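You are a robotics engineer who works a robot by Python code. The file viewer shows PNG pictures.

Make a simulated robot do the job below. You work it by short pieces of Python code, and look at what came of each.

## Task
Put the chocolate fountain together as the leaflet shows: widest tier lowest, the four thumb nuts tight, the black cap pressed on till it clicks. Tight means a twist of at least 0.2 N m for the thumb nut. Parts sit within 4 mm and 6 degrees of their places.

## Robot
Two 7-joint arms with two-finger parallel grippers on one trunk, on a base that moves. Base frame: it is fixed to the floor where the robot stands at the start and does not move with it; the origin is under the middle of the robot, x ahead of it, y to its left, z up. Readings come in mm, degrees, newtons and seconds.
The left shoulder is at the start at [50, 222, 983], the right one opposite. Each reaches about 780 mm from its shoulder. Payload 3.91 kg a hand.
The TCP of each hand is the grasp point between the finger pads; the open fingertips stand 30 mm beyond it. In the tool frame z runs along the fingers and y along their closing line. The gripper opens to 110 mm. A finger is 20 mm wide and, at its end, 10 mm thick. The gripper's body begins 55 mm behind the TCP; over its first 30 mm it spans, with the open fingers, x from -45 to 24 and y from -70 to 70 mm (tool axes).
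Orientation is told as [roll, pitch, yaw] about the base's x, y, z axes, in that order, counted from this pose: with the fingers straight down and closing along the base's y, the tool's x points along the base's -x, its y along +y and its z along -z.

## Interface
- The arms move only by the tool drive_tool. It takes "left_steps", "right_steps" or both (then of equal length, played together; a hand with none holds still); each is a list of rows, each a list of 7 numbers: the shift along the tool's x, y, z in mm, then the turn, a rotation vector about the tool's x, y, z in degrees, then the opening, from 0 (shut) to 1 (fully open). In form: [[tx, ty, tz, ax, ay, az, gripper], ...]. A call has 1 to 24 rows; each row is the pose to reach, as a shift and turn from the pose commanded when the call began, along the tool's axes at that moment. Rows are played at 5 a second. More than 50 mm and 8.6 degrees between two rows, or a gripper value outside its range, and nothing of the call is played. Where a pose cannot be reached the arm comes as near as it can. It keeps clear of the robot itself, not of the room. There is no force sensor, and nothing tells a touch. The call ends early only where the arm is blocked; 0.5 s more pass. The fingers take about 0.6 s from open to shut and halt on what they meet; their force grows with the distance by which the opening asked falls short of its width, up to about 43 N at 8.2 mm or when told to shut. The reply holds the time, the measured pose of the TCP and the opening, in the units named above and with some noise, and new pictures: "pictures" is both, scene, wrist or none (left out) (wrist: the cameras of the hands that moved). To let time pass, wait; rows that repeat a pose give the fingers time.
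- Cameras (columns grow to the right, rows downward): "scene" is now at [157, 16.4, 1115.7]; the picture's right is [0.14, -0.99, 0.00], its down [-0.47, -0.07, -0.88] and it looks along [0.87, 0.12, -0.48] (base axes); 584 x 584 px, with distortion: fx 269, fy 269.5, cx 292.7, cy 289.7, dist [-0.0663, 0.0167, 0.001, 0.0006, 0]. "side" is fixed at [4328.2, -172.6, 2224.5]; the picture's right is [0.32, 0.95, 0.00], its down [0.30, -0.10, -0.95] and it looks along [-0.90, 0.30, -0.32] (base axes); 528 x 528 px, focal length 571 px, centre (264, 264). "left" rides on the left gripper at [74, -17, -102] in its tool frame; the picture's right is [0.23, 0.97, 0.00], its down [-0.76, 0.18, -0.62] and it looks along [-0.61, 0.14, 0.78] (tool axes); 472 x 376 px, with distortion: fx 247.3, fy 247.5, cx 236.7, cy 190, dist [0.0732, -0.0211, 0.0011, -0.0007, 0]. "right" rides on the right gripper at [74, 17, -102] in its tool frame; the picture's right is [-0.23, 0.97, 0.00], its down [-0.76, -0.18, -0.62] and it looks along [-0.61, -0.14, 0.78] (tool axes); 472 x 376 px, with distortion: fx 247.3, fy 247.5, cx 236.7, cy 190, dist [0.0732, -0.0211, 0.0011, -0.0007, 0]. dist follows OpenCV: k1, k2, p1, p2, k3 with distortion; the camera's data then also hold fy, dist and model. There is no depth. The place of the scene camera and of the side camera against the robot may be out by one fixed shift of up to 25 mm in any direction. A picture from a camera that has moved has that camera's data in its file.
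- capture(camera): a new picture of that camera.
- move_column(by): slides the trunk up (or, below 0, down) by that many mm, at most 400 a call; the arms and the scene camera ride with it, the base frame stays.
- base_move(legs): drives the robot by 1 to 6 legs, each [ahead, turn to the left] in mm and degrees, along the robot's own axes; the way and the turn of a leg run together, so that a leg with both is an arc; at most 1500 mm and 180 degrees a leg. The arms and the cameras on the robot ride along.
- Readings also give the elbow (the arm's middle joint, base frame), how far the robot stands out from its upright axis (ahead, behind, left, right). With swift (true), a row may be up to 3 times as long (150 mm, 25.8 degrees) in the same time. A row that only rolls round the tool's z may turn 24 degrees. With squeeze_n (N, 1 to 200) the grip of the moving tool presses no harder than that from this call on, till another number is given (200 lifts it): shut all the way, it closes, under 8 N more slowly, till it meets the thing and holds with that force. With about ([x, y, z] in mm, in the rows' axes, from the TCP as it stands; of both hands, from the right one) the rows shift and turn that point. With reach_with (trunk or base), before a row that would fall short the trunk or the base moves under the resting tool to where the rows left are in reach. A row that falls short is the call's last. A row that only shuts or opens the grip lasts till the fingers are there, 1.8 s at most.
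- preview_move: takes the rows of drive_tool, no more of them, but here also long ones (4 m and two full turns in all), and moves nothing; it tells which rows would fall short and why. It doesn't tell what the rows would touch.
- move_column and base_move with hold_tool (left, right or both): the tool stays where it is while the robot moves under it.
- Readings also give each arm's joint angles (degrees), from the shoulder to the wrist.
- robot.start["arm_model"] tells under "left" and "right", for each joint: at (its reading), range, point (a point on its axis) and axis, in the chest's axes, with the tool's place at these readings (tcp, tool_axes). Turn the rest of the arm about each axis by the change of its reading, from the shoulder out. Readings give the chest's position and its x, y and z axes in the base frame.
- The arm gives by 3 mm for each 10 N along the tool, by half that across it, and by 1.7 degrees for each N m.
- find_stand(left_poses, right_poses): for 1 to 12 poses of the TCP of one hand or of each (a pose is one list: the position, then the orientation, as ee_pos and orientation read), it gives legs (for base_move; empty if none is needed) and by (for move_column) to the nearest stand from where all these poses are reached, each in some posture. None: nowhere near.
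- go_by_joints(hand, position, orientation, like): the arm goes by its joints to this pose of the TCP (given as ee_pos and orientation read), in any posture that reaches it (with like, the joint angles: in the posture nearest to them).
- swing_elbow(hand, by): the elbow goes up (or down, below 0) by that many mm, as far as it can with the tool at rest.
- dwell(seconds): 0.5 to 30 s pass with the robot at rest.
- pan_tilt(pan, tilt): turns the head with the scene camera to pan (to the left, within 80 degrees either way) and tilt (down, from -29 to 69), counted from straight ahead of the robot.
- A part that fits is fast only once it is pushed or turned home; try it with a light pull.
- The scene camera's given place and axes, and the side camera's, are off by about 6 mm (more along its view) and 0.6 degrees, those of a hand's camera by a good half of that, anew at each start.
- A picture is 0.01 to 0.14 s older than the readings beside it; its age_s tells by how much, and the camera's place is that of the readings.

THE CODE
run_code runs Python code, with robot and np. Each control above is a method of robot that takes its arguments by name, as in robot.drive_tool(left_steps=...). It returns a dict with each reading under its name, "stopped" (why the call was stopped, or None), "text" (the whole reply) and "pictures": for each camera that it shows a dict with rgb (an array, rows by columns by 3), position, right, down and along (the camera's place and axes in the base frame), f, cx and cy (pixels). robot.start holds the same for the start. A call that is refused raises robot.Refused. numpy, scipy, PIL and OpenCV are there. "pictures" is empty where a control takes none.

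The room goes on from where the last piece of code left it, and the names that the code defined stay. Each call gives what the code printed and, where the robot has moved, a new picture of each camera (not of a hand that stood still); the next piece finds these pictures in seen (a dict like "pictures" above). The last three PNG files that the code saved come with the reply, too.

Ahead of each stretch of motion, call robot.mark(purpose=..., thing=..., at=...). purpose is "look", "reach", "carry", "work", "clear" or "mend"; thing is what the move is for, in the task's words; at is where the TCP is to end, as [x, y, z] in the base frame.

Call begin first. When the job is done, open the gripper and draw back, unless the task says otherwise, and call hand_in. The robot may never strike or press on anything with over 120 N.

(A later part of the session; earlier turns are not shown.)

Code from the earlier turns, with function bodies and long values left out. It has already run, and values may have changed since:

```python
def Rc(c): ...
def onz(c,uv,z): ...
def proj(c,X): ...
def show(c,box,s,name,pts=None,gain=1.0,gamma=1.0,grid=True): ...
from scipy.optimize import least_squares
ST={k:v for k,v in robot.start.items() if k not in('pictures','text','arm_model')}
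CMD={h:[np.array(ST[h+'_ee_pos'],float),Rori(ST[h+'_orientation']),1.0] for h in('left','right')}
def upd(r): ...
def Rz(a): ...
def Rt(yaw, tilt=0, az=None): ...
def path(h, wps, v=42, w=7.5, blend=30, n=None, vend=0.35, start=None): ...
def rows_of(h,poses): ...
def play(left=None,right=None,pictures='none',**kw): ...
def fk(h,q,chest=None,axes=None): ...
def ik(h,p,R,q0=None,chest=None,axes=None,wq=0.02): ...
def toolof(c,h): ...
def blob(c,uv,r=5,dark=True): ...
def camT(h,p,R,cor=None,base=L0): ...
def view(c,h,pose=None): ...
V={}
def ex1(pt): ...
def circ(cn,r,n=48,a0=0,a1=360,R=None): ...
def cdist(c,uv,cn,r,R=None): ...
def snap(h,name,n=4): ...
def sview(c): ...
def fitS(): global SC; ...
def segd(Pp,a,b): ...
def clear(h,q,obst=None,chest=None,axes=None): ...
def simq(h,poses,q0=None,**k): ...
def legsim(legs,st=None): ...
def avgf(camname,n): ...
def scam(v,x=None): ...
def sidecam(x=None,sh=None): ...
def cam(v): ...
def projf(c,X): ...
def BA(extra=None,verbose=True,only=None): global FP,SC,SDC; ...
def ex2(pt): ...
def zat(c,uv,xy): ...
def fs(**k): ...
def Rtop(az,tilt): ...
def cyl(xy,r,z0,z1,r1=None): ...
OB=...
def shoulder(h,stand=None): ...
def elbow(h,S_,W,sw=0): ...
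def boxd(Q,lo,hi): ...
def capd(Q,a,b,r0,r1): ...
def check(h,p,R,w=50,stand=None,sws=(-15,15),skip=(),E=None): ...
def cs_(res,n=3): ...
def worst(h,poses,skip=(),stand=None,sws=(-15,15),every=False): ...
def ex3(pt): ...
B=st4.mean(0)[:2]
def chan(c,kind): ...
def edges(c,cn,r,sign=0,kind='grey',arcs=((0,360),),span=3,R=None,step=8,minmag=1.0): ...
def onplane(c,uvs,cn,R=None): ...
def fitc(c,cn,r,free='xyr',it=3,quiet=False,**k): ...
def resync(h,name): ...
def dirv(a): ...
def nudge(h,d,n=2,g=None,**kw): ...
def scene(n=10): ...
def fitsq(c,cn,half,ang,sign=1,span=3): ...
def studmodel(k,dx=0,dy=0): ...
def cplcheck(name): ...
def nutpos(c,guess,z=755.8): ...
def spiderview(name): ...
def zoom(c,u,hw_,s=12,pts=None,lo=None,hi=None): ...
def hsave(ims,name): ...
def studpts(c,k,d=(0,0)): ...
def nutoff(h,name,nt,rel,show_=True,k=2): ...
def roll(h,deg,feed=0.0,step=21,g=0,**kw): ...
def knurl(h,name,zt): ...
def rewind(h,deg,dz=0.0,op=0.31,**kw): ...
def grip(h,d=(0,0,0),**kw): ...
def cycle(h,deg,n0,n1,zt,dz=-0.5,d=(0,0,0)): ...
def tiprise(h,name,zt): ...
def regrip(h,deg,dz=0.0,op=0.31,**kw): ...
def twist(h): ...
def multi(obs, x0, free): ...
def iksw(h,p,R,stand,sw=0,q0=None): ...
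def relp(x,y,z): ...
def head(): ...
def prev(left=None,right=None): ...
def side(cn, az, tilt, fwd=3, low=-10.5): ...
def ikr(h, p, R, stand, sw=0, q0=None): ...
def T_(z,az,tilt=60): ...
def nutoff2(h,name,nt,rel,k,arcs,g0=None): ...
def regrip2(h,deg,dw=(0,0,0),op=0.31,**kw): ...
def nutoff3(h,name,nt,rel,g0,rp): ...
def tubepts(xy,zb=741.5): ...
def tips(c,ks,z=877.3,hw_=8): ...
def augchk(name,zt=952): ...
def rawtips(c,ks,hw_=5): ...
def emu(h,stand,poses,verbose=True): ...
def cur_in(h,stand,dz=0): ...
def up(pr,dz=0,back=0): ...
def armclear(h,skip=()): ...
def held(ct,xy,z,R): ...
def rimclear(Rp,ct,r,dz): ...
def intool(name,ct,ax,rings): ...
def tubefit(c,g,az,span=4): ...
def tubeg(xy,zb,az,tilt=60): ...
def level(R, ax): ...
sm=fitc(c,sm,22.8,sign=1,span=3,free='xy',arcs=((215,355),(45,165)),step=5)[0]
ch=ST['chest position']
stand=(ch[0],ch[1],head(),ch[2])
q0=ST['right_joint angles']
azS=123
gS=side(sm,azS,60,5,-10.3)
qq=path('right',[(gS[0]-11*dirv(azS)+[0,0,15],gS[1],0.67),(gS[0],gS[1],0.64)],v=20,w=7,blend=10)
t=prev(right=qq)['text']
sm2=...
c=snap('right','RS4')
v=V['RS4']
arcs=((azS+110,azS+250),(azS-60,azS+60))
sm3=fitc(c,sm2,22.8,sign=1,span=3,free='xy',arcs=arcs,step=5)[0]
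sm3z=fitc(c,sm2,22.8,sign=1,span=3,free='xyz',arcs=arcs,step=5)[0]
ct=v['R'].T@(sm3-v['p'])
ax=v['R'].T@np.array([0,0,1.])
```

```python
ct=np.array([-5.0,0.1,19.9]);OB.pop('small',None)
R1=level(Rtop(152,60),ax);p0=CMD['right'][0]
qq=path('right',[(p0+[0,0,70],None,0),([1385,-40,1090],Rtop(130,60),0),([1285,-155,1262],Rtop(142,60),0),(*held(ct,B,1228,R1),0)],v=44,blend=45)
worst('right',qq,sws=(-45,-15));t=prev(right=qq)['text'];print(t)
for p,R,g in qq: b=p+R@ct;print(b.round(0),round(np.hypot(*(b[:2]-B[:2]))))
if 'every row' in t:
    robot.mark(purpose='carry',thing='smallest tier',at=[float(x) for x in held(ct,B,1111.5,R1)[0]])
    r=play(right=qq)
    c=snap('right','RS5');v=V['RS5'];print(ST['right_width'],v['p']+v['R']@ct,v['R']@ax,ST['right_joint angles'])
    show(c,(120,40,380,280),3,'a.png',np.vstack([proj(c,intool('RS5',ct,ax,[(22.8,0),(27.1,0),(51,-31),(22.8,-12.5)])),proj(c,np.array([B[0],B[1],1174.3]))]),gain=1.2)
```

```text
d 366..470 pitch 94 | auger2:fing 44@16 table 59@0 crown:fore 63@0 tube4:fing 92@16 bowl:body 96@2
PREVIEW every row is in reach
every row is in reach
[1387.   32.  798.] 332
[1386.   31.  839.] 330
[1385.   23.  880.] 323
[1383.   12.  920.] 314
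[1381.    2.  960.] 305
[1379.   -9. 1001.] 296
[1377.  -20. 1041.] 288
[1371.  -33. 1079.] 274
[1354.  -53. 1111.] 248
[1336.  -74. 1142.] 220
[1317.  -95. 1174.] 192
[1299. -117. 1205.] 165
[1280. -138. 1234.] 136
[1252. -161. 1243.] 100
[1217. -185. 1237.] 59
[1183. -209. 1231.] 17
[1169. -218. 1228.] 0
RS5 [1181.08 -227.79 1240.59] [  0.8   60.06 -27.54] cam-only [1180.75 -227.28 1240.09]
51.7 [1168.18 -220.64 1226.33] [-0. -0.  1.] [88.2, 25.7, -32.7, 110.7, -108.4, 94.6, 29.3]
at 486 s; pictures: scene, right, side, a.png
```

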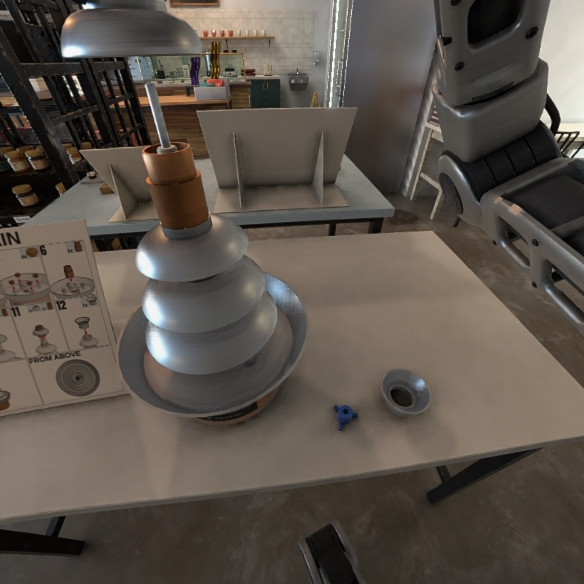

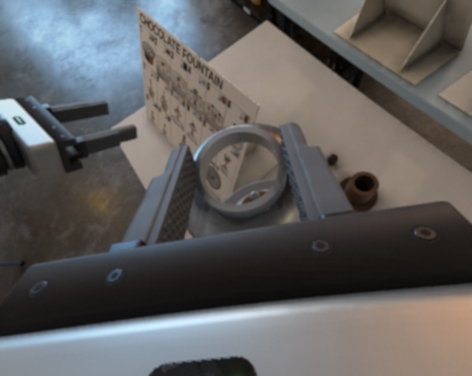

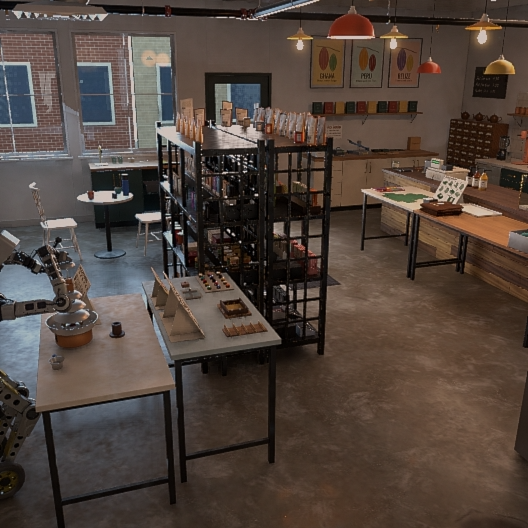

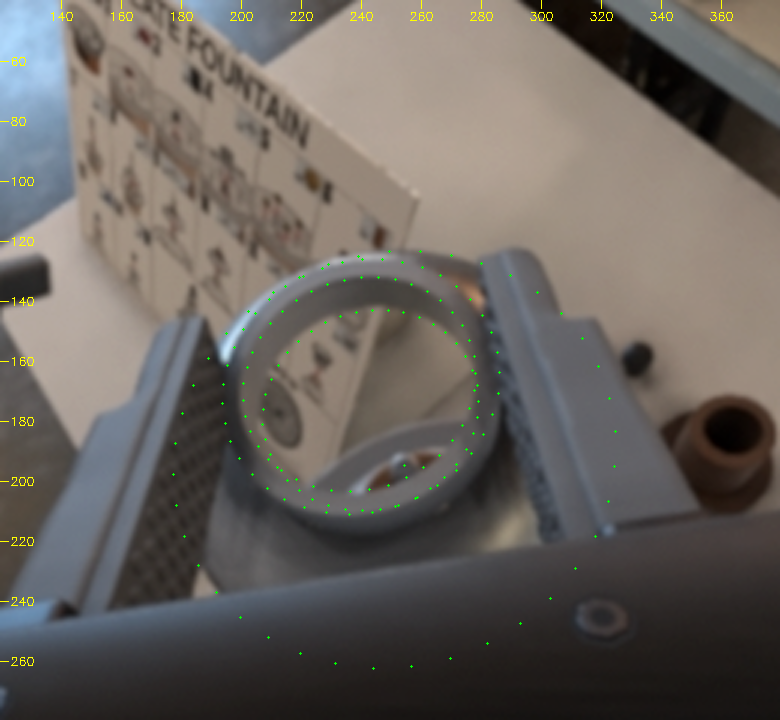

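```python
resync('right','RS5')
qq=path('right',[(*held(ct,B,1150,R1),0)],v=24)
r=play(right=qq)
c=snap('right','RS6');v=V['RS6'];b=v['p']+v['R']@ct;print(ST['right_width'],b,v['R']@ax,CMD['right'][0])
arcs=((152+110,152+250),(152-60,152+60))
cc=fitc(c,b,22.8,sign=1,span=2.5,free='xy',arcs=((152+130,152+230),),step=5)[0]
show(c,(180,90,310,230),6,'a.png',np.vstack([proj(c,intool('RS6',ct,ax,[(22.8,0),(27.1,0),(22.8,-12.5)])),proj(c,np.array([B[0],B[1],1174.3])),proj(c,circ([B[0],B[1],1126.5],19.7,30)),proj(c,circ([B[0],B[1],1126.5],8,16))]),gain=1.3)
```

```text
RS6 [1179.21 -221.01 1165.6 ] [  0.72  60.1  -27.14] cam-only [1178.73 -220.42 1164.7 ]
51.7 [1166.24 -213.97 1151.35] [-0. -0.  1.] [1182.21 -225.22 1164.23]
circle [1166.28 -214.17 1151.35] r 22.80 n 20 rms 0.27
at 487 s; pictures: scene, right, side, a.png
```

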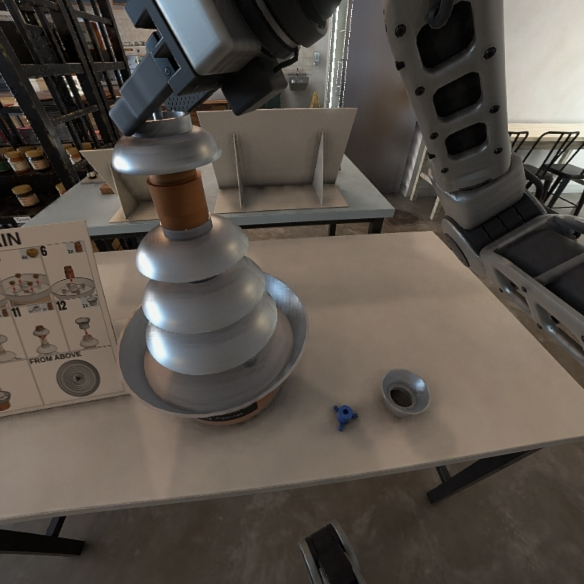

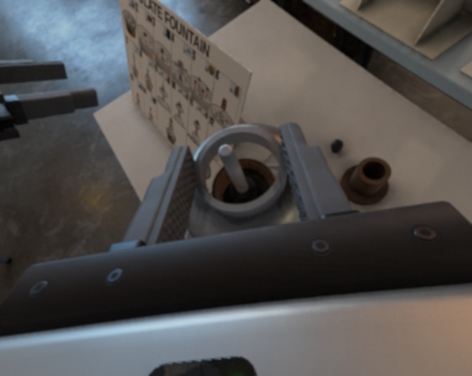

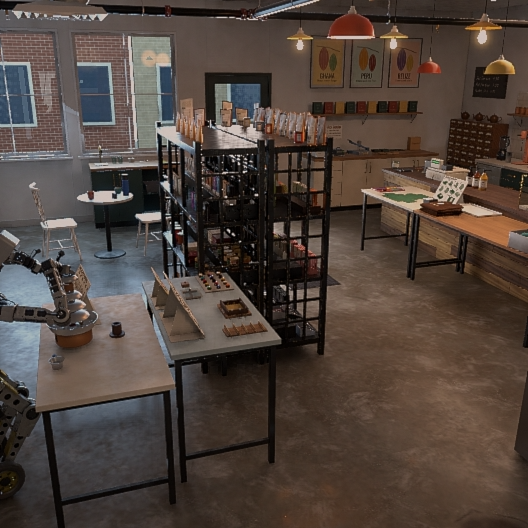

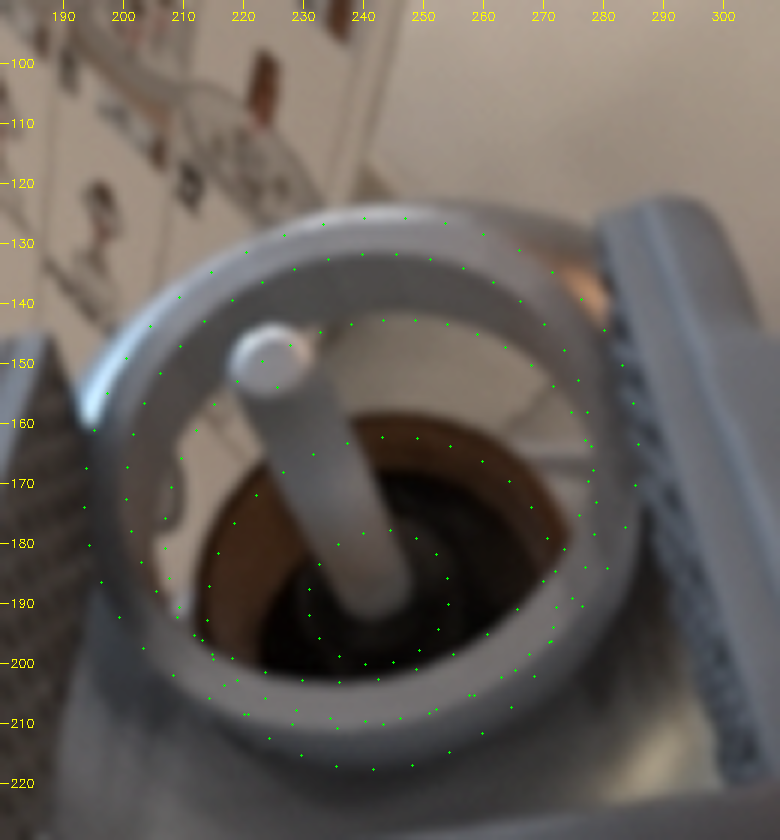

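```python
c=snap('right','RS6');v=V['RS6'];b=v['p']+v['R']@ct
sp=fitc(c,[B[0],B[1],1126.5],21.6,sign=1,span=3,free='xy',arcs=((152-75,152+85),),step=5)
sp2=fitc(c,[B[0],B[1],1126.5],21.6,sign=1,span=3,free='xyr',arcs=((152-75,152+85),),step=5)
pin=onz(c,(224.6,149.6),1174.5);pb=onz(c,(242,187.5),1126.5)
print(b,pin,pb)
show(c,(195,130,290,215),8,'a.png',np.vstack([sp[2],proj(c,circ(sp[0],19.7,30))]),gain=1.6)
```

```text
RS6 [1179.21 -221.01 1165.6 ] [  0.72  60.1  -27.14] cam-only [1178.73 -220.42 1164.7 ]
circle [1168.15 -217.29 1126.5 ] r 21.60 n 28 rms 0.16
circle [1168.03 -217.24 1126.5 ] r 21.50 n 28 rms 0.16
[1166.24 -213.97 1151.35] [1166.95 -217.23 1174.5 ] [1168.22 -217.84 1126.5 ]
at 487 s; pictures: a.png
```

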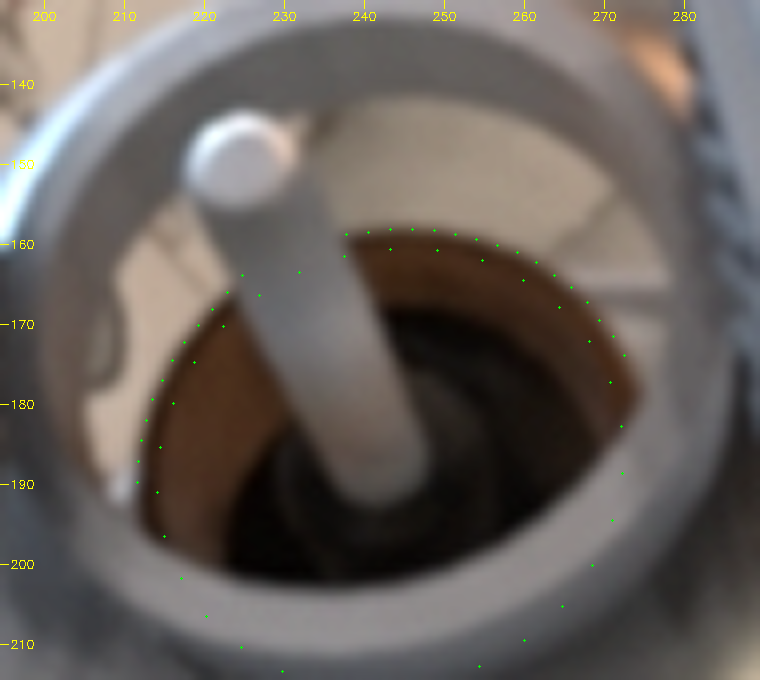

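```python
e=np.array([1168.15,-217.4,0])-[1166.26,-214.1,0]
r=nudge('right',0.85*e+[0,0,-8],n=3)
c=snap('right','RS7');v=V['RS7'];b=v['p']+v['R']@ct
sp=fitc(c,[1168.2,-217.4,1126.5],21.6,sign=1,span=2.5,free='xy',arcs=((152-75,152+85),),step=5)
cc=fitc(c,b,22.8,sign=1,span=2.5,free='xy',arcs=((152+130,152+230),),step=5)[0]
print(b,sp[0]-b)
show(c,(185,110,295,225),7,'a.png',np.vstack([sp[2],proj(c,circ(b,22.8,30))]),gain=1.6)
```

```text
RS7 [1182.6  -224.36 1157.1 ] [  0.74  60.16 -27.15] cam-only [1182.21 -224.32 1156.91]
circle [1169.69 -217.7  1126.5 ] r 21.60 n 28 rms 0.16
circle [1169.67 -217.38 1142.87] r 22.80 n 20 rms 0.34
[1169.62 -217.3  1142.87] [  0.07  -0.4  -16.37]
at 488 s; pictures: scene, right, side, a.png
```

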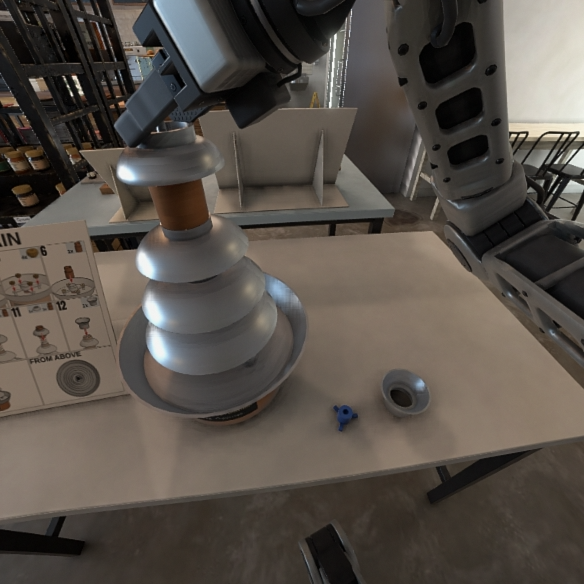

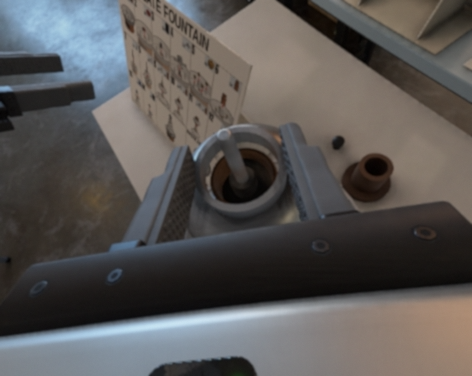

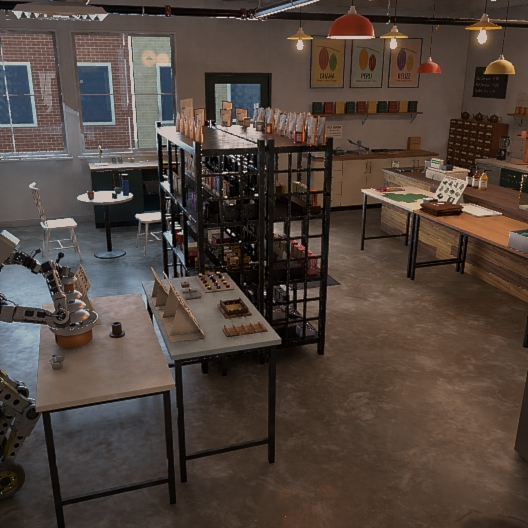

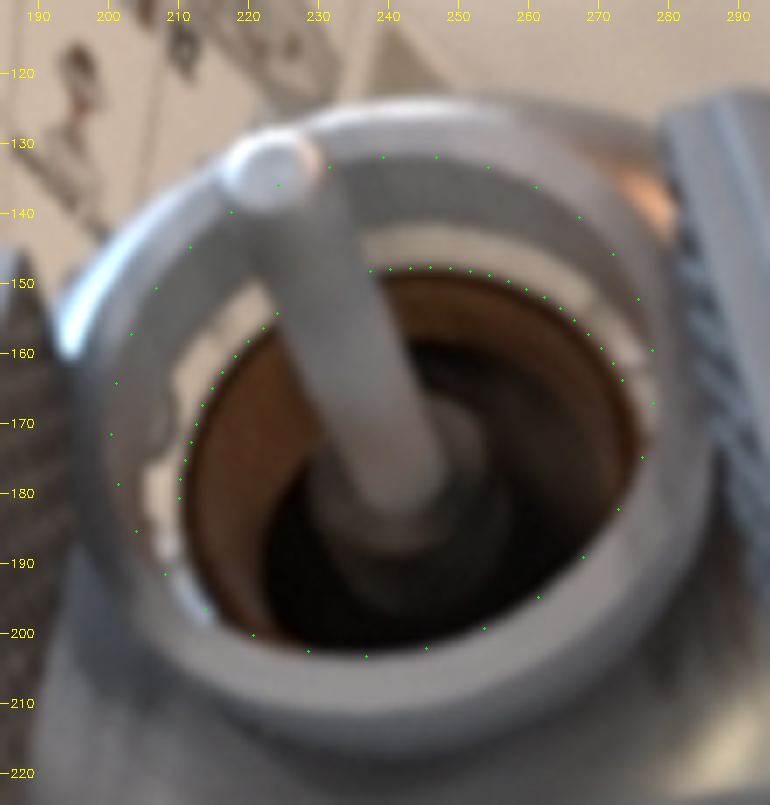

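```python
p0,R,_=CMD['right'];p0=p0+np.array([0,-0.3,0])
zs=[2,4.5,8,13,20,26,30,32.5]
r=play(right=[(p0-[0,0,z],R,0) for z in zs])
c=snap('right','RS8');v=V['RS8'];b=v['p']+v['R']@ct;print(b,v['R']@ax,CMD['right'][0],ST['right_width'])
show(c,(170,70,310,230),5,'a.png',proj(c,intool('RS8',ct,ax,[(22.8,0),(27.1,0)])),gain=1.4)
cs=scene(3);show(cs,(110,70,260,280),4,'b.png',gain=1.2)
```

```text
RS8 [1183.74 -225.49 1126.4 ] [  0.44  60.71 -27.31] cam-only [1184.18 -225.07 1126.  ]
[1170.61 -218.42 1112.3 ] [ 0.01 -0.    1.  ] [1183.82 -228.32 1123.73] 51.7
at 490 s; pictures: scene, right, side, a.png, b.png
```

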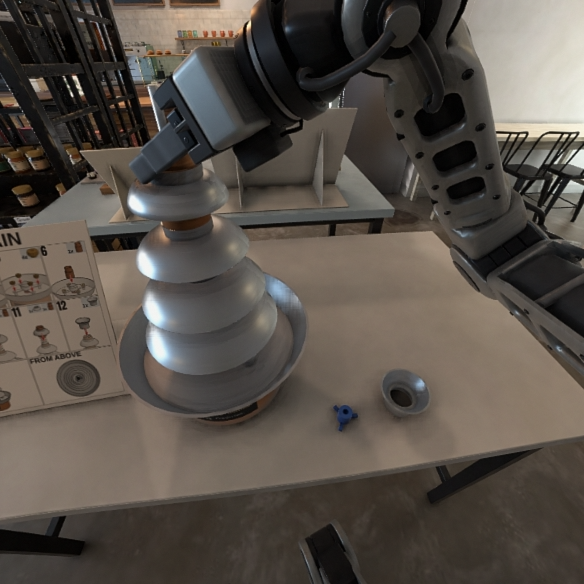

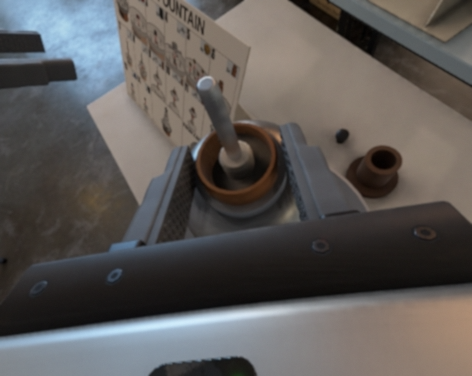

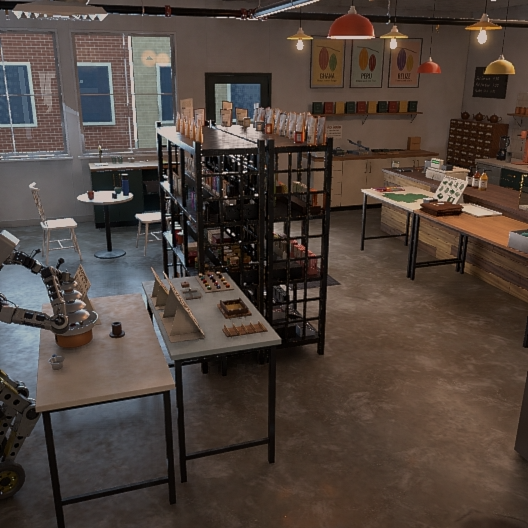

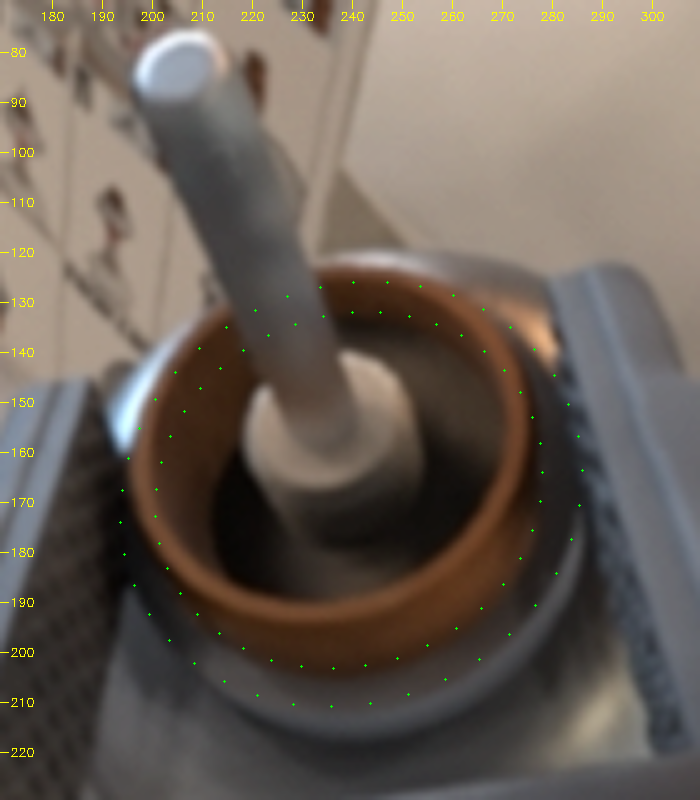

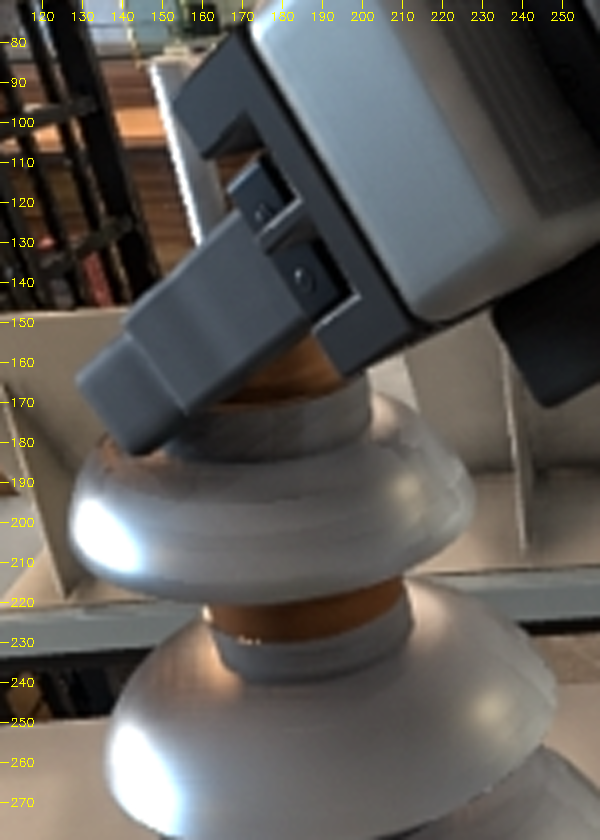

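```python
cs=scene(6)
print(cs['position'])
show(cs,(325,360,440,440),9,'a.png',gain=1.3)
print([k for k in V.keys()])
print(crown if 'crown' in globals() else None, blue if 'blue' in globals() else None)
```

```text
[1255.21 -498.16 1189.97]
['L0', 'R0', 'L1', 'L2', 'L3', 'R1', 'L4', 'R2', 'R3', 'R4', 'L5', 'R5', 'R6', 'L6', 'R7', 'R8', 'R9', 'R10', 'R11', 'R12', 'R13', 'R14', 'R15', 'R16', 'R17', 'R18', 'R19', 'R20', 'R21', 'R22', 'R23', 'R24', 'L7', 'L8', 'R25', 'L9', 'R26', 'R27', 'L10', 'R28', 'L11', 'L12', 'R29', 'L13', 'L14', 'R30', 'L15', 'R31', 'R32', 'R33', 'R34', 'R35', 'R36', 'R37', 'R38', 'R39', 'R40', 'R41', 'R42', 'R43', 'R44', 'R45', 'R46', 'R47', 'L16', 'R48', 'L17', 'L18', 'L19', 'L20', 'L21', 'LA0', 'LA1', 'LA2', 'LA3', 'LA4', 'S_B', 'RB1', 'RB2', 'RB3', 'RB4', 'S_A', 'S_2', 'RD1', 'RD2', 'RD3', 'RD4', 'RD5', 't', 't0', 't1', 'RC1', 'RC1b', 'RC2', 'RC3', 'RE1', 'RE2', 'RE3', 'RE4', 'RE5', 'RT1', 'RT2', 'RT3', 'RT4', 'RT5', 'RT6', 'RT7', 'S_3', 'RT8', 'RG1', 'S_4', 'RG2', 'RG3', 'RG4', 'S_5', 'RG5', 'S_6', 'RG6', 'RG7', 'RG8', 'RG9', 'RG10', 'RG11', 'RG12', 'RG13', 'RG14', 'S_7', 'S_8', 'RW1', 'RW2', 'RW3', 'RW4', 'RW5', 'RW6', 'RW7', 'RW8', 'RW9', 'RW10', 'RU1', 'RU2', 'RU3', 'RU4', 'RU5', 'RU6', 'S_9', 'RU7', 'RU8', 'LB1', 'LB2', 'RM1', 'LB3', 'RM2', 'LB4', 'RM3', 'LB5', 'RM4', 'LR1', 'S_10', 'LR2', 'LR3', 'LR4', 'LR5', 'LR6', 'LR7', 'LR8', 'RM5', 'RM6', 'RM7', 'RM8', 'RM9', 'RV1', 'S_11', 'RV2', 'RV3', 'RV4', 'RV5', 'RV6', 'RV7', 'RS1', 'RS2', 'RS3', 'RS4', 'RS5', 'RS6', 'RS7', 'RS8']
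None None
at 490 s; pictures: a.png
```

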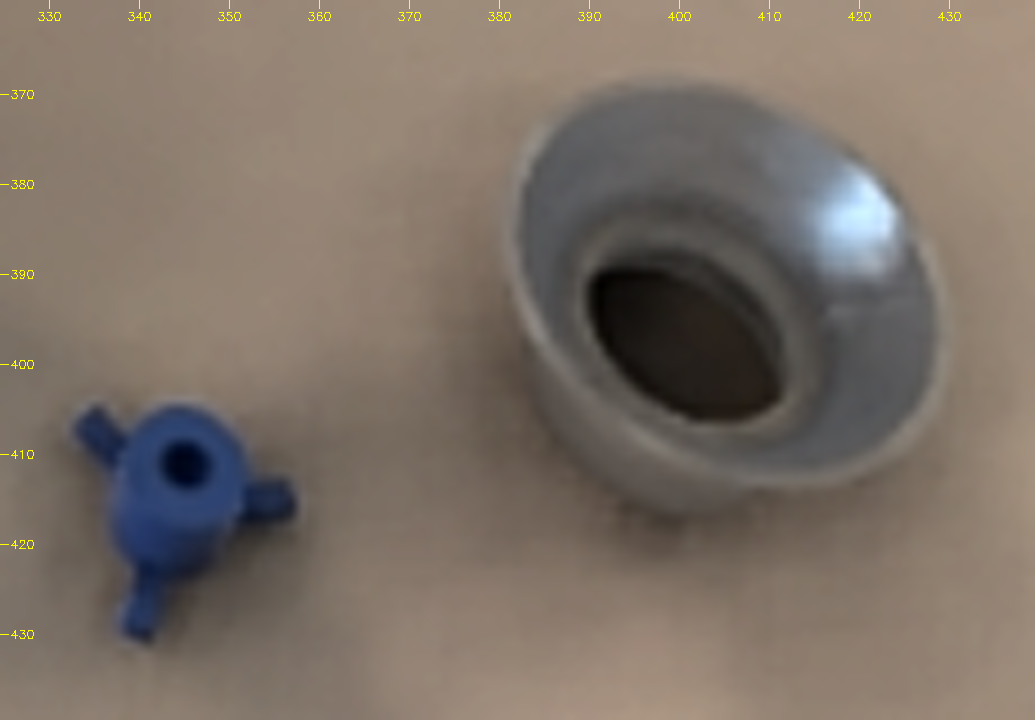

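```python
rimpx=np.array([(380.5,385),(382,377),(388,370.5),(398,368),(408,370),(418,376),(426,385),(430,396),(428,405),(421,411.5),(412,413.5),(402,412),(392,407),(384,397)])
holepx=np.array([(389.5,393),(392,388.5),(397,387),(404,389),(410,394),(411.8,400),(410,405),(404.5,406.5),(397,404),(391.5,399)])
def cf(c,px,z):
    P=np.array([onz(c,u,z) for u in px])[:,:2];s=least_squares(lambda x:np.linalg.norm(P-x[:2],axis=1)-x[2],[*P.mean(0),30]);return s.x.round(1),np.sqrt(np.mean(s.fun**2)).round(2)
for z in (775,780,785,790,795): print('rim',z,cf(cs,rimpx,z))
for z in (750,755,760,765,770): print('hole',z,cf(cs,holepx,z))
print('foot near edge',onz(cs,(401,416.7),741.5),onz(cs,(390,410.5),741.5))
for z in (760,765,770,775): print('blue top',z,onz(cs,(345,411),z),np.linalg.norm(onz(cs,(338,411),z)-onz(cs,(352,412),z)))
A=np.array([onz(cs,u,747) for u in ((333.8,405.8),(357.3,415.3),(339.5,430.5))]);print(A,A.mean(0),np.linalg.norm(A-A.mean(0),axis=1),np.degrees(np.arctan2(*(A-A.mean(0))[:,1::-1].T)))
print(OB['crown'].min(0),OB['crown'].max(0),OB['blue'].min(0),OB['blue'].max(0))
```

```text
rim 775 (array([1464.2, -306.3,   40.1]), np.float64(0.46))
rim 780 (array([1461.6, -308.6,   39.6]), np.float64(0.45))
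rim 785 (array([1459.1, -310.9,   39.2]), np.float64(0.45))
rim 790 (array([1456.6, -313.2,   38.7]), np.float64(0.44))
rim 795 (array([1454.1, -315.6,   38.2]), np.float64(0.44))
hole 750 (array([1464.8, -306. ,   18. ]), np.float64(0.83))
hole 755 (array([1462.4, -308.2,   17.8]), np.float64(0.82))
hole 760 (array([1460. , -310.4,   17.6]), np.float64(0.81))
hole 765 (array([1457.7, -312.6,   17.4]), np.float64(0.8))
hole 770 (array([1455.3, -314.8,   17.2]), np.float64(0.79))
foot near edge [1455.19 -336.23  741.5 ] [1440.75 -323.71  741.5 ]
blue top 760 [1360.45 -322.26  760.  ] 22.407351903974725
blue top 765 [1359.23 -324.3   765.  ] 22.146781939679293
blue top 770 [1358.   -326.35  770.  ] 21.886211975383844
blue top 775 [1356.78 -328.39  775.  ] 21.625642011088388
[[1347.15 -305.95  747.  ]
 [1381.91 -326.48  747.  ]
 [1347.19 -346.34  747.  ]] [1358.75 -326.26  747.  ] [23.39 23.16 23.17] [ 119.74   -0.55 -119.93]
[1410. -352.  741.] [1490. -272.  790.] [1342.44 -340.89  741.  ] [1372.   -311.11  766.  ]
at 490 s; pictures: none, as the robot has not moved
```

```python
crown=np.array([1456.3,-313.4,790.5]);blue=np.array([1358.6,-326.3,769.0])
OB['crown']=np.r_[cyl(crown,26,741.5,765),cyl(crown,26,765,791,39)]
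OB['tier4']=np.r_[cyl(B,51,1080,1099,30),cyl(B,27,1099,1112)]
ch=ST['chest position'];stand2=(ch[0],ch[1],head(),1237);q0=ST['right_joint angles'];print(q0)
cc_=np.array([0,0,12.])
for az in (120,135,150,165):
    R_=Rtop(az,33)
    for nm,(p_,R__) in (('crown',held(cc_,crown,790.5,R_)),('blue',held(np.array([0,0,22.]),blue,769,R_)),('over',held(cc_,B,1236,R_)),('on',held(cc_,B,1161,R_))):
        print(az,nm,[ikr('right',p_,R__,stand2,sw,q0) for sw in (-25,)],ikr('right',p_,R__,stand2,10,q0)[0],cs_(check('right',p_,R__,90 if nm!='blue' else 40,stand2,sws=(-25,),skip=(nm,)),2))
```

```text
[67.5, 33.3, -34.4, 126.0, -117.2, 84.3, 28.9]
120 crown [(array([ -42.,   34.,    2.,  123., -158.,   44.,    7.]), 315, 0.0, 0)] [ -42.   46.   -6.  123. -164.   40.   24.] d315 pitch41 blue:fing 31 table 81
120 blue [(array([ -33.,  -23.,   16.,  122., -164.,   58.,  -46.]), 317, 8.5, 355)] [ -33.  -23.   16.  122. -164.   58.  -46.] d317 pitch50 crown:fing 14 bowl:cam 66
120 over [(array([  88.,   20.,  -53.,  109., -114.,  114.,   62.]), 371, 0.0, 0)] [117.  30. -87. 109. -93.  86.  69.] d371 pitch112 auger2:fing 58 tube4:fing 92
120 on [(array([  78.,   23.,  -58.,  116., -122.,  108.,   64.]), 344, 0.0, 0)] [ 110.   31.  -92.  116. -103.   80.   76.] d344 pitch106 tube4:fing 27 auger2:fing 31
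135 crown [(array([ -41.,   32.,    7.,  120., -138.,   47.,  -22.]), 327, 0.0, 0)] [ -39.   62.  -13.  120. -155.   29.   20.] d327 pitch44 blue:fing 37 table 81
135 blue [(array([ -29.,   36.,  -19.,  121., -164.,   47.,    7.]), 323, 0.2, 64)] [ -29.   37.  -19.  121. -164.   47.    8.] d323 pitch40 crown:fing 11 bowl:cam 63
135 over [(array([  88.,   25.,  -53.,  110., -108.,  105.,   48.]), 369, 0.0, 0)] [119.  34. -90. 110. -88.  76.  52.] d369 pitch104 auger2:fing 58 tube4:fing 92
135 on [(array([  77.,   28.,  -57.,  117., -116.,   99.,   49.]), 342, 0.0, 0)] [111.  36. -94. 117. -99.  71.  58.] d342 pitch98 tube4:fing 27 auger2:fing 31
150 crown [(array([ -38.,   65.,  -12.,  116., -128.,   26.,  -15.]), 343, 0.3, 151)] [ -34.   70.  -18.  116. -132.   22.   -7.] d343 pitch51 blue:fing 49 table 81
150 blue [(array([ -24.,   45.,  -22.,  119., -148.,   43.,   -8.]), 333, 0.0, 0)] [   3.   64.  -61.  119. -164.   32.   29.] d333 pitch40 crown:fing 14 bowl:cam 59
150 over [(array([  88.,   29.,  -53.,  108., -100.,   97.,   32.]), 376, 0.0, 0)] [120.  38. -93. 108. -79.  69.  32.] d376 pitch97 auger2:fing 58 tube4:fing 92
150 on [(array([  77.,   32.,  -56.,  115., -108.,   92.,   32.]), 349, 0.0, 0)] [112.  40. -97. 115. -91.  62.  37.] d349 pitch91 tube4:fing 27 auger2:fing 31
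165 crown [(array([ -35.,   44.,    5.,  112., -112.,   54.,  -58.]), 361, 0.3, 35)] [ -33.   65.  -12.  112. -105.   33.  -48.] d361 pitch59 blue:fing 62 table 81
165 blue [(array([ -21.,   47.,  -21.,  115., -130.,   46.,  -33.]), 348, 0.0, 12)] [  14.   67.  -69.  115. -141.   26.    1.] d348 pitch45 crown:body 18 bowl:cam 55
165 over [(array([ 88.,  32., -54., 104., -91.,  93.,  15.]), 390, 0.0, 0)] [120.  39. -95. 104. -69.  65.  10.] d390 pitch92 auger2:fing 58 tube4:fing 92
165 on [(array([ 77.,  35., -56., 111., -99.,  87.,  14.]), 364, 0.0, 0)] [112.  41. -99. 111. -80.  58.  14.] d364 pitch86 tube4:fing 27 auger2:fing 31
at 490 s; pictures: none, as the robot has not moved
```

```python
stand1=(ch[0],ch[1],head(),ch[2])
for az in (140,152,165,175):
    R_=Rtop(az,33);p_,_=held(cc_,crown,790.5,R_)
    print(az,[ikr('right',p_,R_,stand1,sw,q0) for sw in (-25,0)],cs_(check('right',p_,R_,100,stand1,sws=(-40,),skip=('crown',)),3))
p0,R,_=CMD['right'];bk=-dirv(152)
rel=[(p0+[0,0.5,2.5],R,0.68)]
azC=160;RC=Rtop(azC,33);gC=held(cc_,crown,790.5,RC);preC=gC[0]+[0,0,55]-10*dirv(azC)
qq=path('right',[(p0+62*bk+[0,0,24],R,0.68),([1400,-300,1050],Rtop(158,48),0.8),(preC,RC,0.93)],v=44,blend=40,start=rel[0])
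worst('right',rel+qq,every=True,sws=(-50,-15));print(prev(right=rel+qq+[(gC[0],RC,0.93)])['text'])
```

```text
140 [(array([ 116.,  121., -147.,  142., -125.,   48.,   -1.]), 228, 0.2, 114), (array([ 112.,  118., -145.,  142., -126.,   45.,    2.]), 228, 0.0, 14)] d228 pitch77 blue:fing 39 table 81 bowl:cam 142
152 [(array([ 122.,  123., -147.,  138., -111.,   53.,  -23.]), 247, 0.2, 92), (array([ 114.,  117., -143.,  138., -110.,   46.,  -20.]), 247, 0.3, 10)] d247 pitch81 blue:fing 51 table 81 bowl:cam 138
165 [(array([ 123.,  118., -147.,  133.,  -99.,   55.,  -40.]), 268, 0.8, 98), (array([ 103.,  109., -134.,  134.,  -95.,   43.,  -38.]), 268, 0.5, 47)] d268 pitch87 blue:fing 62 table 81 bowl:cam 135
175 [(array([ 124.,  114., -147.,  130.,  -91.,   57.,  -52.]), 284, 0.1, 107), (array([ 115.,  109., -142.,  130.,  -89.,   51.,  -52.]), 284, 0.2, 24)] d284 pitch91 blue:fing 71 table 81 bowl:cam 132
0 [1184. -228. 1126.] d302 pitch91 tier4:fing 7 tube4:fing 11 auger2:fing 18
1 [1205. -239. 1135.] d288 pitch92 tier4:fing 14 tube4:fing 16 auger2:fing 19
2 [1240. -257. 1142.] d267 pitch94 tube4:fing 41 tier4:fing 42 auger2:fing 45
3 [1276. -267. 1125.] d250 pitch93 tier4:fing 56 tube4:fing 70 auger2:fing 76
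4 [1311. -277. 1104.] d237 pitch92 tier4:fing 78 tier3:fing 95 tube4:fing 102
5 [1347. -286. 1082.] d228 pitch92 tier3:fing 112 tier4:fing 112 tube4:fing 138
6 [1382. -295. 1060.] d224 pitch94 tier3:fing 138 tier2:fing 152 tier4:fing 152
7 [1407. -302. 1030.] d220 pitch96 bowl:fing 153 tier2:fing 158 tier3:fing 161
8 [1422. -306.  991.] d215 pitch98 bowl:fing 135 tier2:fing 163 tier1:fing 168
9 [1437. -310.  951.] d216 pitch100 bowl:fing 124 crown:fing 131 blue:fing 161
10 [1451. -314.  911.] d221 pitch101 crown:fing 91 bowl:fing 128 blue:fing 129
11 [1466. -317.  871.] d232 pitch101 crown:fing 51 blue:fing 105 bowl:fing 146
12 [1472. -319.  856.] d237 pitch101 crown:fing 36 blue:fing 96 table 136
d 215..302 pitch 101 | tier4:fing 7@0 tube4:fing 11@0 auger2:fing 18@0 crown:fing 36@12 tube3:fing 37@0
PREVIEW right hand would fall short: row 10 (row 10: joint 4 at its end (1 is at the shoulder); short by 32.0 mm and 2.0 degrees; another posture of the arm reaches the last pose; with reach_with the robot looks for a place from which the rows are in reach)
right hand would fall short: row 10 (row 10: joint 4 at its end (1 is at the shoulder); short by 32.0 mm and 2.0 degrees; another posture of the arm reaches the last pose; with reach_with the robot looks for a place from which the rows are in reach)
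at 490 s; pictures: scene, side
```

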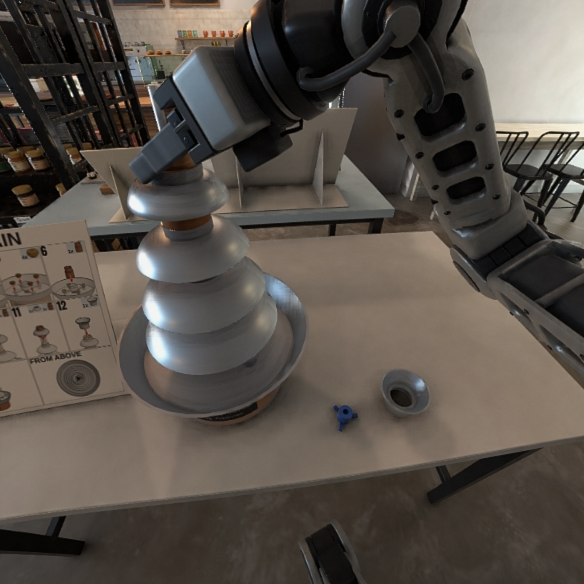

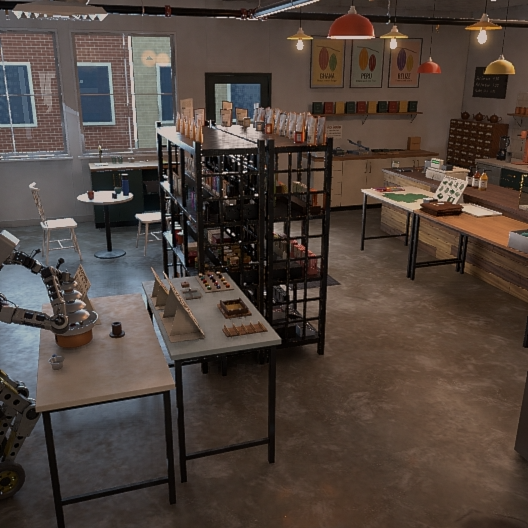

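```python
azC=152;RC=Rtop(azC,33);gC=held(cc_,crown,790.5,RC);preC=gC[0]+[0,0,55]-10*dirv(azC)
mid=(np.array([1300,-240,1130.]),Rtop(152,56),0.72)
q1=path('right',[(p0+62*bk+[0,0,22],R,0.68),mid],v=40,blend=30,start=rel[0])
q2=path('right',[([1385,-235,1010],Rtop(152,44),0.85),(preC,RC,0.93)],v=44,blend=50,start=mid)
worst('right',rel+q1,sws=(-50,-15));print(prev(right=rel+q1)['text'])
worst('right',q2+[(gC[0],RC,.93)],stand=stand2,sws=(-50,-15),every=True)
q=np.array(q0,float)
for p_,R_,g in [mid]+q2+[(gC[0],RC,.93)]:
    q,e,J=ik('right',p_,R_,q,np.array([ch[0],ch[1],1237]),Rz(head()));print(q.round(0),round(e,1),J[3].round(0))
```

```text
d 269..302 pitch 94 | tier4:fing 7@0 tube4:fing 11@0 auger2:fing 18@0 tube3:fing 37@0 tier3:fing 50@0
PREVIEW every row is in reach
every row is in reach
0 [1315. -239. 1109.] d238 pitch79 tier4:fing 61 tube4:fing 83 tier3:fing 85
1 [1340. -238. 1074.] d246 pitch80 tier3:fing 79 tier4:fing 81 tube4:fing 105
2 [1365. -236. 1039.] d258 pitch80 tier3:fing 89 tier2:fing 102 tier4:fing 116
3 [1388. -241. 1004.] d268 pitch81 tier2:fing 103 bowl:fing 105 tier3:fing 116
4 [1407. -257.  970.] d270 pitch80 bowl:fing 92 tier2:fing 122 tier1:fing 123
5 [1426. -276.  937.] d274 pitch80 bowl:fing 89 crown:fing 118 tier1:fing 135
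6 [1445. -295.  903.] d284 pitch79 crown:fing 82 bowl:fing 106 blue:fing 114
7 [1463. -314.  869.] d297 pitch78 crown:fing 48 blue:fing 96 bowl:fing 136
8 [1471. -321.  856.] d303 pitch78 crown:fing 36 blue:fing 91 table 136
9 [1462. -316.  801.] d346 pitch69 crown:fing 12 blue:fing 51 table 81
d 238..346 pitch 81 | crown:fing 12@9 blue:fing 51@9 tier4:fing 61@0 tier3:fing 79@1 table 81@9
[  18.   52.   -6.  141. -113.   71.    9.] 0.0 [1657. -403. 1069.]
[  11.   54.   -3.  140. -112.   69.    5.] 0.0 [1670. -422. 1070.]
[   0.   56.    3.  138. -111.   67.   -2.] 0.0 [1685. -451. 1070.]
[  -9.   56.    8.  136. -110.   65.   -9.] 0.0 [1694. -476. 1070.]
[ -17.   55.   11.  134. -110.   64.  -15.] 0.0 [1700. -501. 1070.]
[ -26.   52.   15.  133. -112.   62.  -20.] 0.0 [1703. -532. 1069.]
[ -34.   50.   17.  132. -114.   60.  -26.] 0.0 [1705. -562. 1070.]
[ -40.   47.   17.  130. -116.   57.  -31.] 0.0 [1704. -587. 1074.]
[ -45.   45.   17.  127. -117.   53.  -36.] 0.0 [1703. -607. 1078.]
[ -47.   44.   16.  126. -118.   52.  -38.] 0.0 [1703. -614. 1080.]
[ -39.   41.    6.  116. -121.   48.  -43.] 0.0 [1682. -607. 1050.]
at 490 s; pictures: scene, side
```

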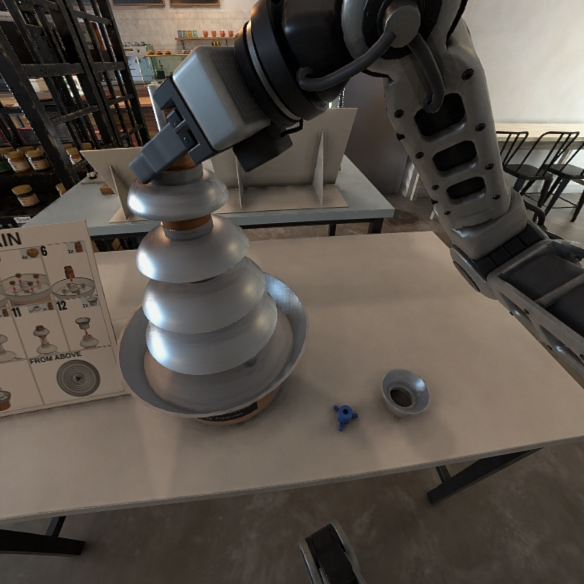

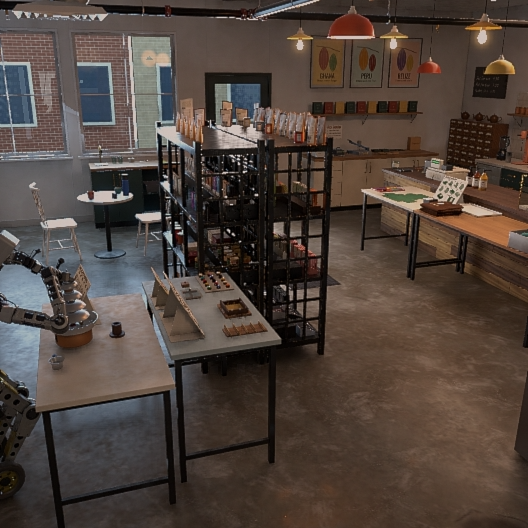

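```python
mid=(np.array([1310,-215,1125.]),Rtop(150,55),0.72)
q1=path('right',[(p0+66*bk+[0,0,22],R,0.68),mid],v=40,blend=25,start=rel[0])
worst('right',rel+q1,sws=(-50,-15),every=True);t=prev(right=rel+q1)['text'];print(t)
if 'every row' in t:
    robot.mark(purpose='clear',thing='smallest tier',at=[float(x) for x in mid[0]])
    r=play(right=rel);r=play(right=q1)
    robot.mark(purpose='reach',thing='crown',at=[float(x) for x in gC[0]])
    r=upd(robot.move_column(by=138,hold_tool='right'));print(r['text'])
    c=snap('right','RK0');resync('right','RK0')
    q2=path('right',[([1390,-225,1005],Rtop(152,44),0.85),(preC,RC,0.93)],v=44,blend=50)
    worst('right',q2,sws=(-50,-15));print(prev(right=q2+[(gC[0],RC,.93)])['text'])
```

```text
0 [1184. -228. 1126.] d302 pitch91 tier4:fing 7 tube4:fing 11 auger2:fing 18
1 [1203. -238. 1133.] d289 pitch92 tier4:fing 12 tube4:fing 15 auger2:fing 19
2 [1235. -254. 1143.] d270 pitch94 tube4:fing 37 tier4:fing 38 auger2:fing 41
3 [1267. -243. 1138.] d273 pitch93 tier4:fing 44 tube4:fing 46 auger2:fing 50
4 [1298. -223. 1129.] d285 pitch92 tier4:fing 50 tube4:fing 62 auger2:fing 66
5 [1310. -215. 1125.] d291 pitch92 tier4:fing 55 tube4:fing 70 auger2:fing 75
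d 270..302 pitch 94 | tier4:fing 7@0 tube4:fing 11@0 auger2:fing 18@0 tube3:fing 37@0 tier3:fing 50@0
PREVIEW every row is in reach
every row is in reach
time: 495.2
left_ee_pos: [902.0, -319.9, 1221.6]
left_orientation: [-0.2, 54.8, -76.9]
left_width: 66.0
left_joint angles: [108.6, 71.8, -85.4, 136.3, 62.0, -74.3, -116.1]
left_elbow: [740.4, -667.5, 1272.2]
right_ee_pos: [1309.0, -212.4, 1124.0]
right_orientation: [0.1, 55.1, -29.7]
right_width: 79.8
right_joint angles: [20.9, 55.7, -8.9, 135.7, -111.5, 68.1, 7.9]
right_elbow: [1664.6, -396.2, 1085.2]
trunk travel left (down, up): [-476.0, 7.0]
robot x, y, heading: [1258.6, -665.2, 108.1]
stands out: [472.0, 293.0, 559.0, 541.0]
chest position: [1263.4, -663.3, 1234.4]
chest axes: [[-0.311, 0.9504, 0.0], [-0.9504, -0.311, 0.0], [0.0, 0.0, 1.0]]
head pan, tilt: [-25.0, 42.0]
RK0 [1308.46 -211.62 1123.73] [  0.24  55.15 -29.59] cam-only [1307.93 -210.84 1123.46]
d 258..300 pitch 81 | crown:fing 36@8 tier4:fing 56@0 tier3:fing 75@1 tube4:fing 80@0 tube3:fing 87@0
PREVIEW every row is in reach
every row is in reach
at 495 s; pictures: scene, right, left, side
```

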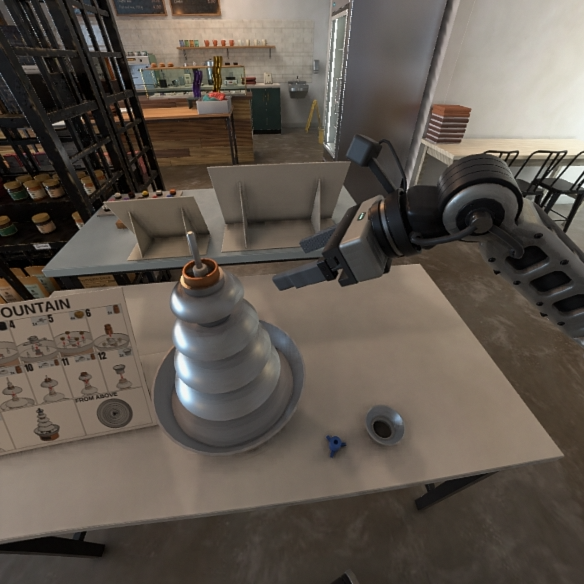

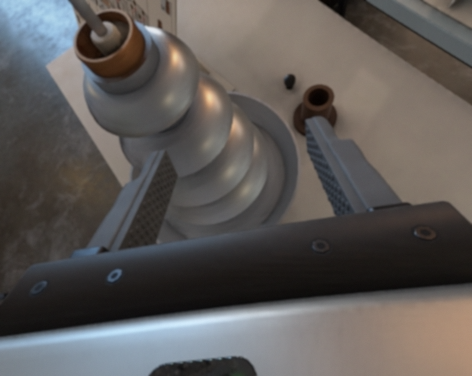

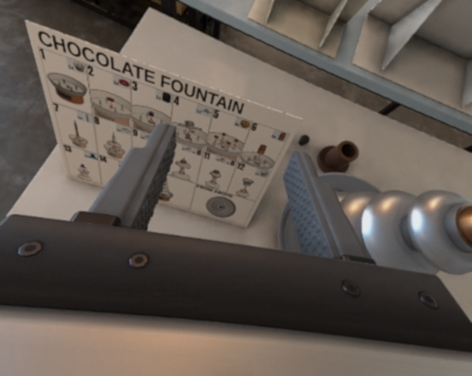

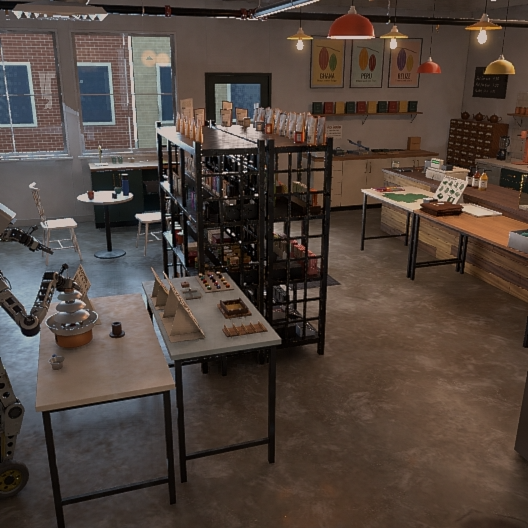

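```python
cs=scene(6);csK=cs
pts=np.vstack([proj(cs,circ([B[0],B[1],z],r_,40)) for z,r_ in ((1126.5,21.6),(1112,27.1),(1080.5,51),(1017.5,65))]+[proj(cs,np.array([B[0],B[1],1174.3]))])
show(cs,(150,220,280,370),6,'b.png',pts,gain=1.2)
r=play(right=q2)
c=snap('right','RK1');armclear('right',skip=('crown',));print(ST['right_joint angles'])
show(c,(120,60,380,280),3,'a.png',np.vstack([proj(c,circ(crown,38.7,40)),proj(c,circ([crown[0],crown[1],766],18,30))]),gain=1.4)
```

```text
RK1 [1470.59 -324.09  857.56] [  0.02  33.21 -27.9 ] cam-only [1470.19 -324.07  857.42]
elbow [1715.2 -605.1 1094.5] d297 pitch47 blue:fing 94 table 138 bowl:fing 150 tier1:fing 206 forearm-table 228
[-49.8, 48.4, 16.1, 126.9, -117.5, 48.2, -34.7]
at 497 s; pictures: scene, right, side, b.png, a.png
```

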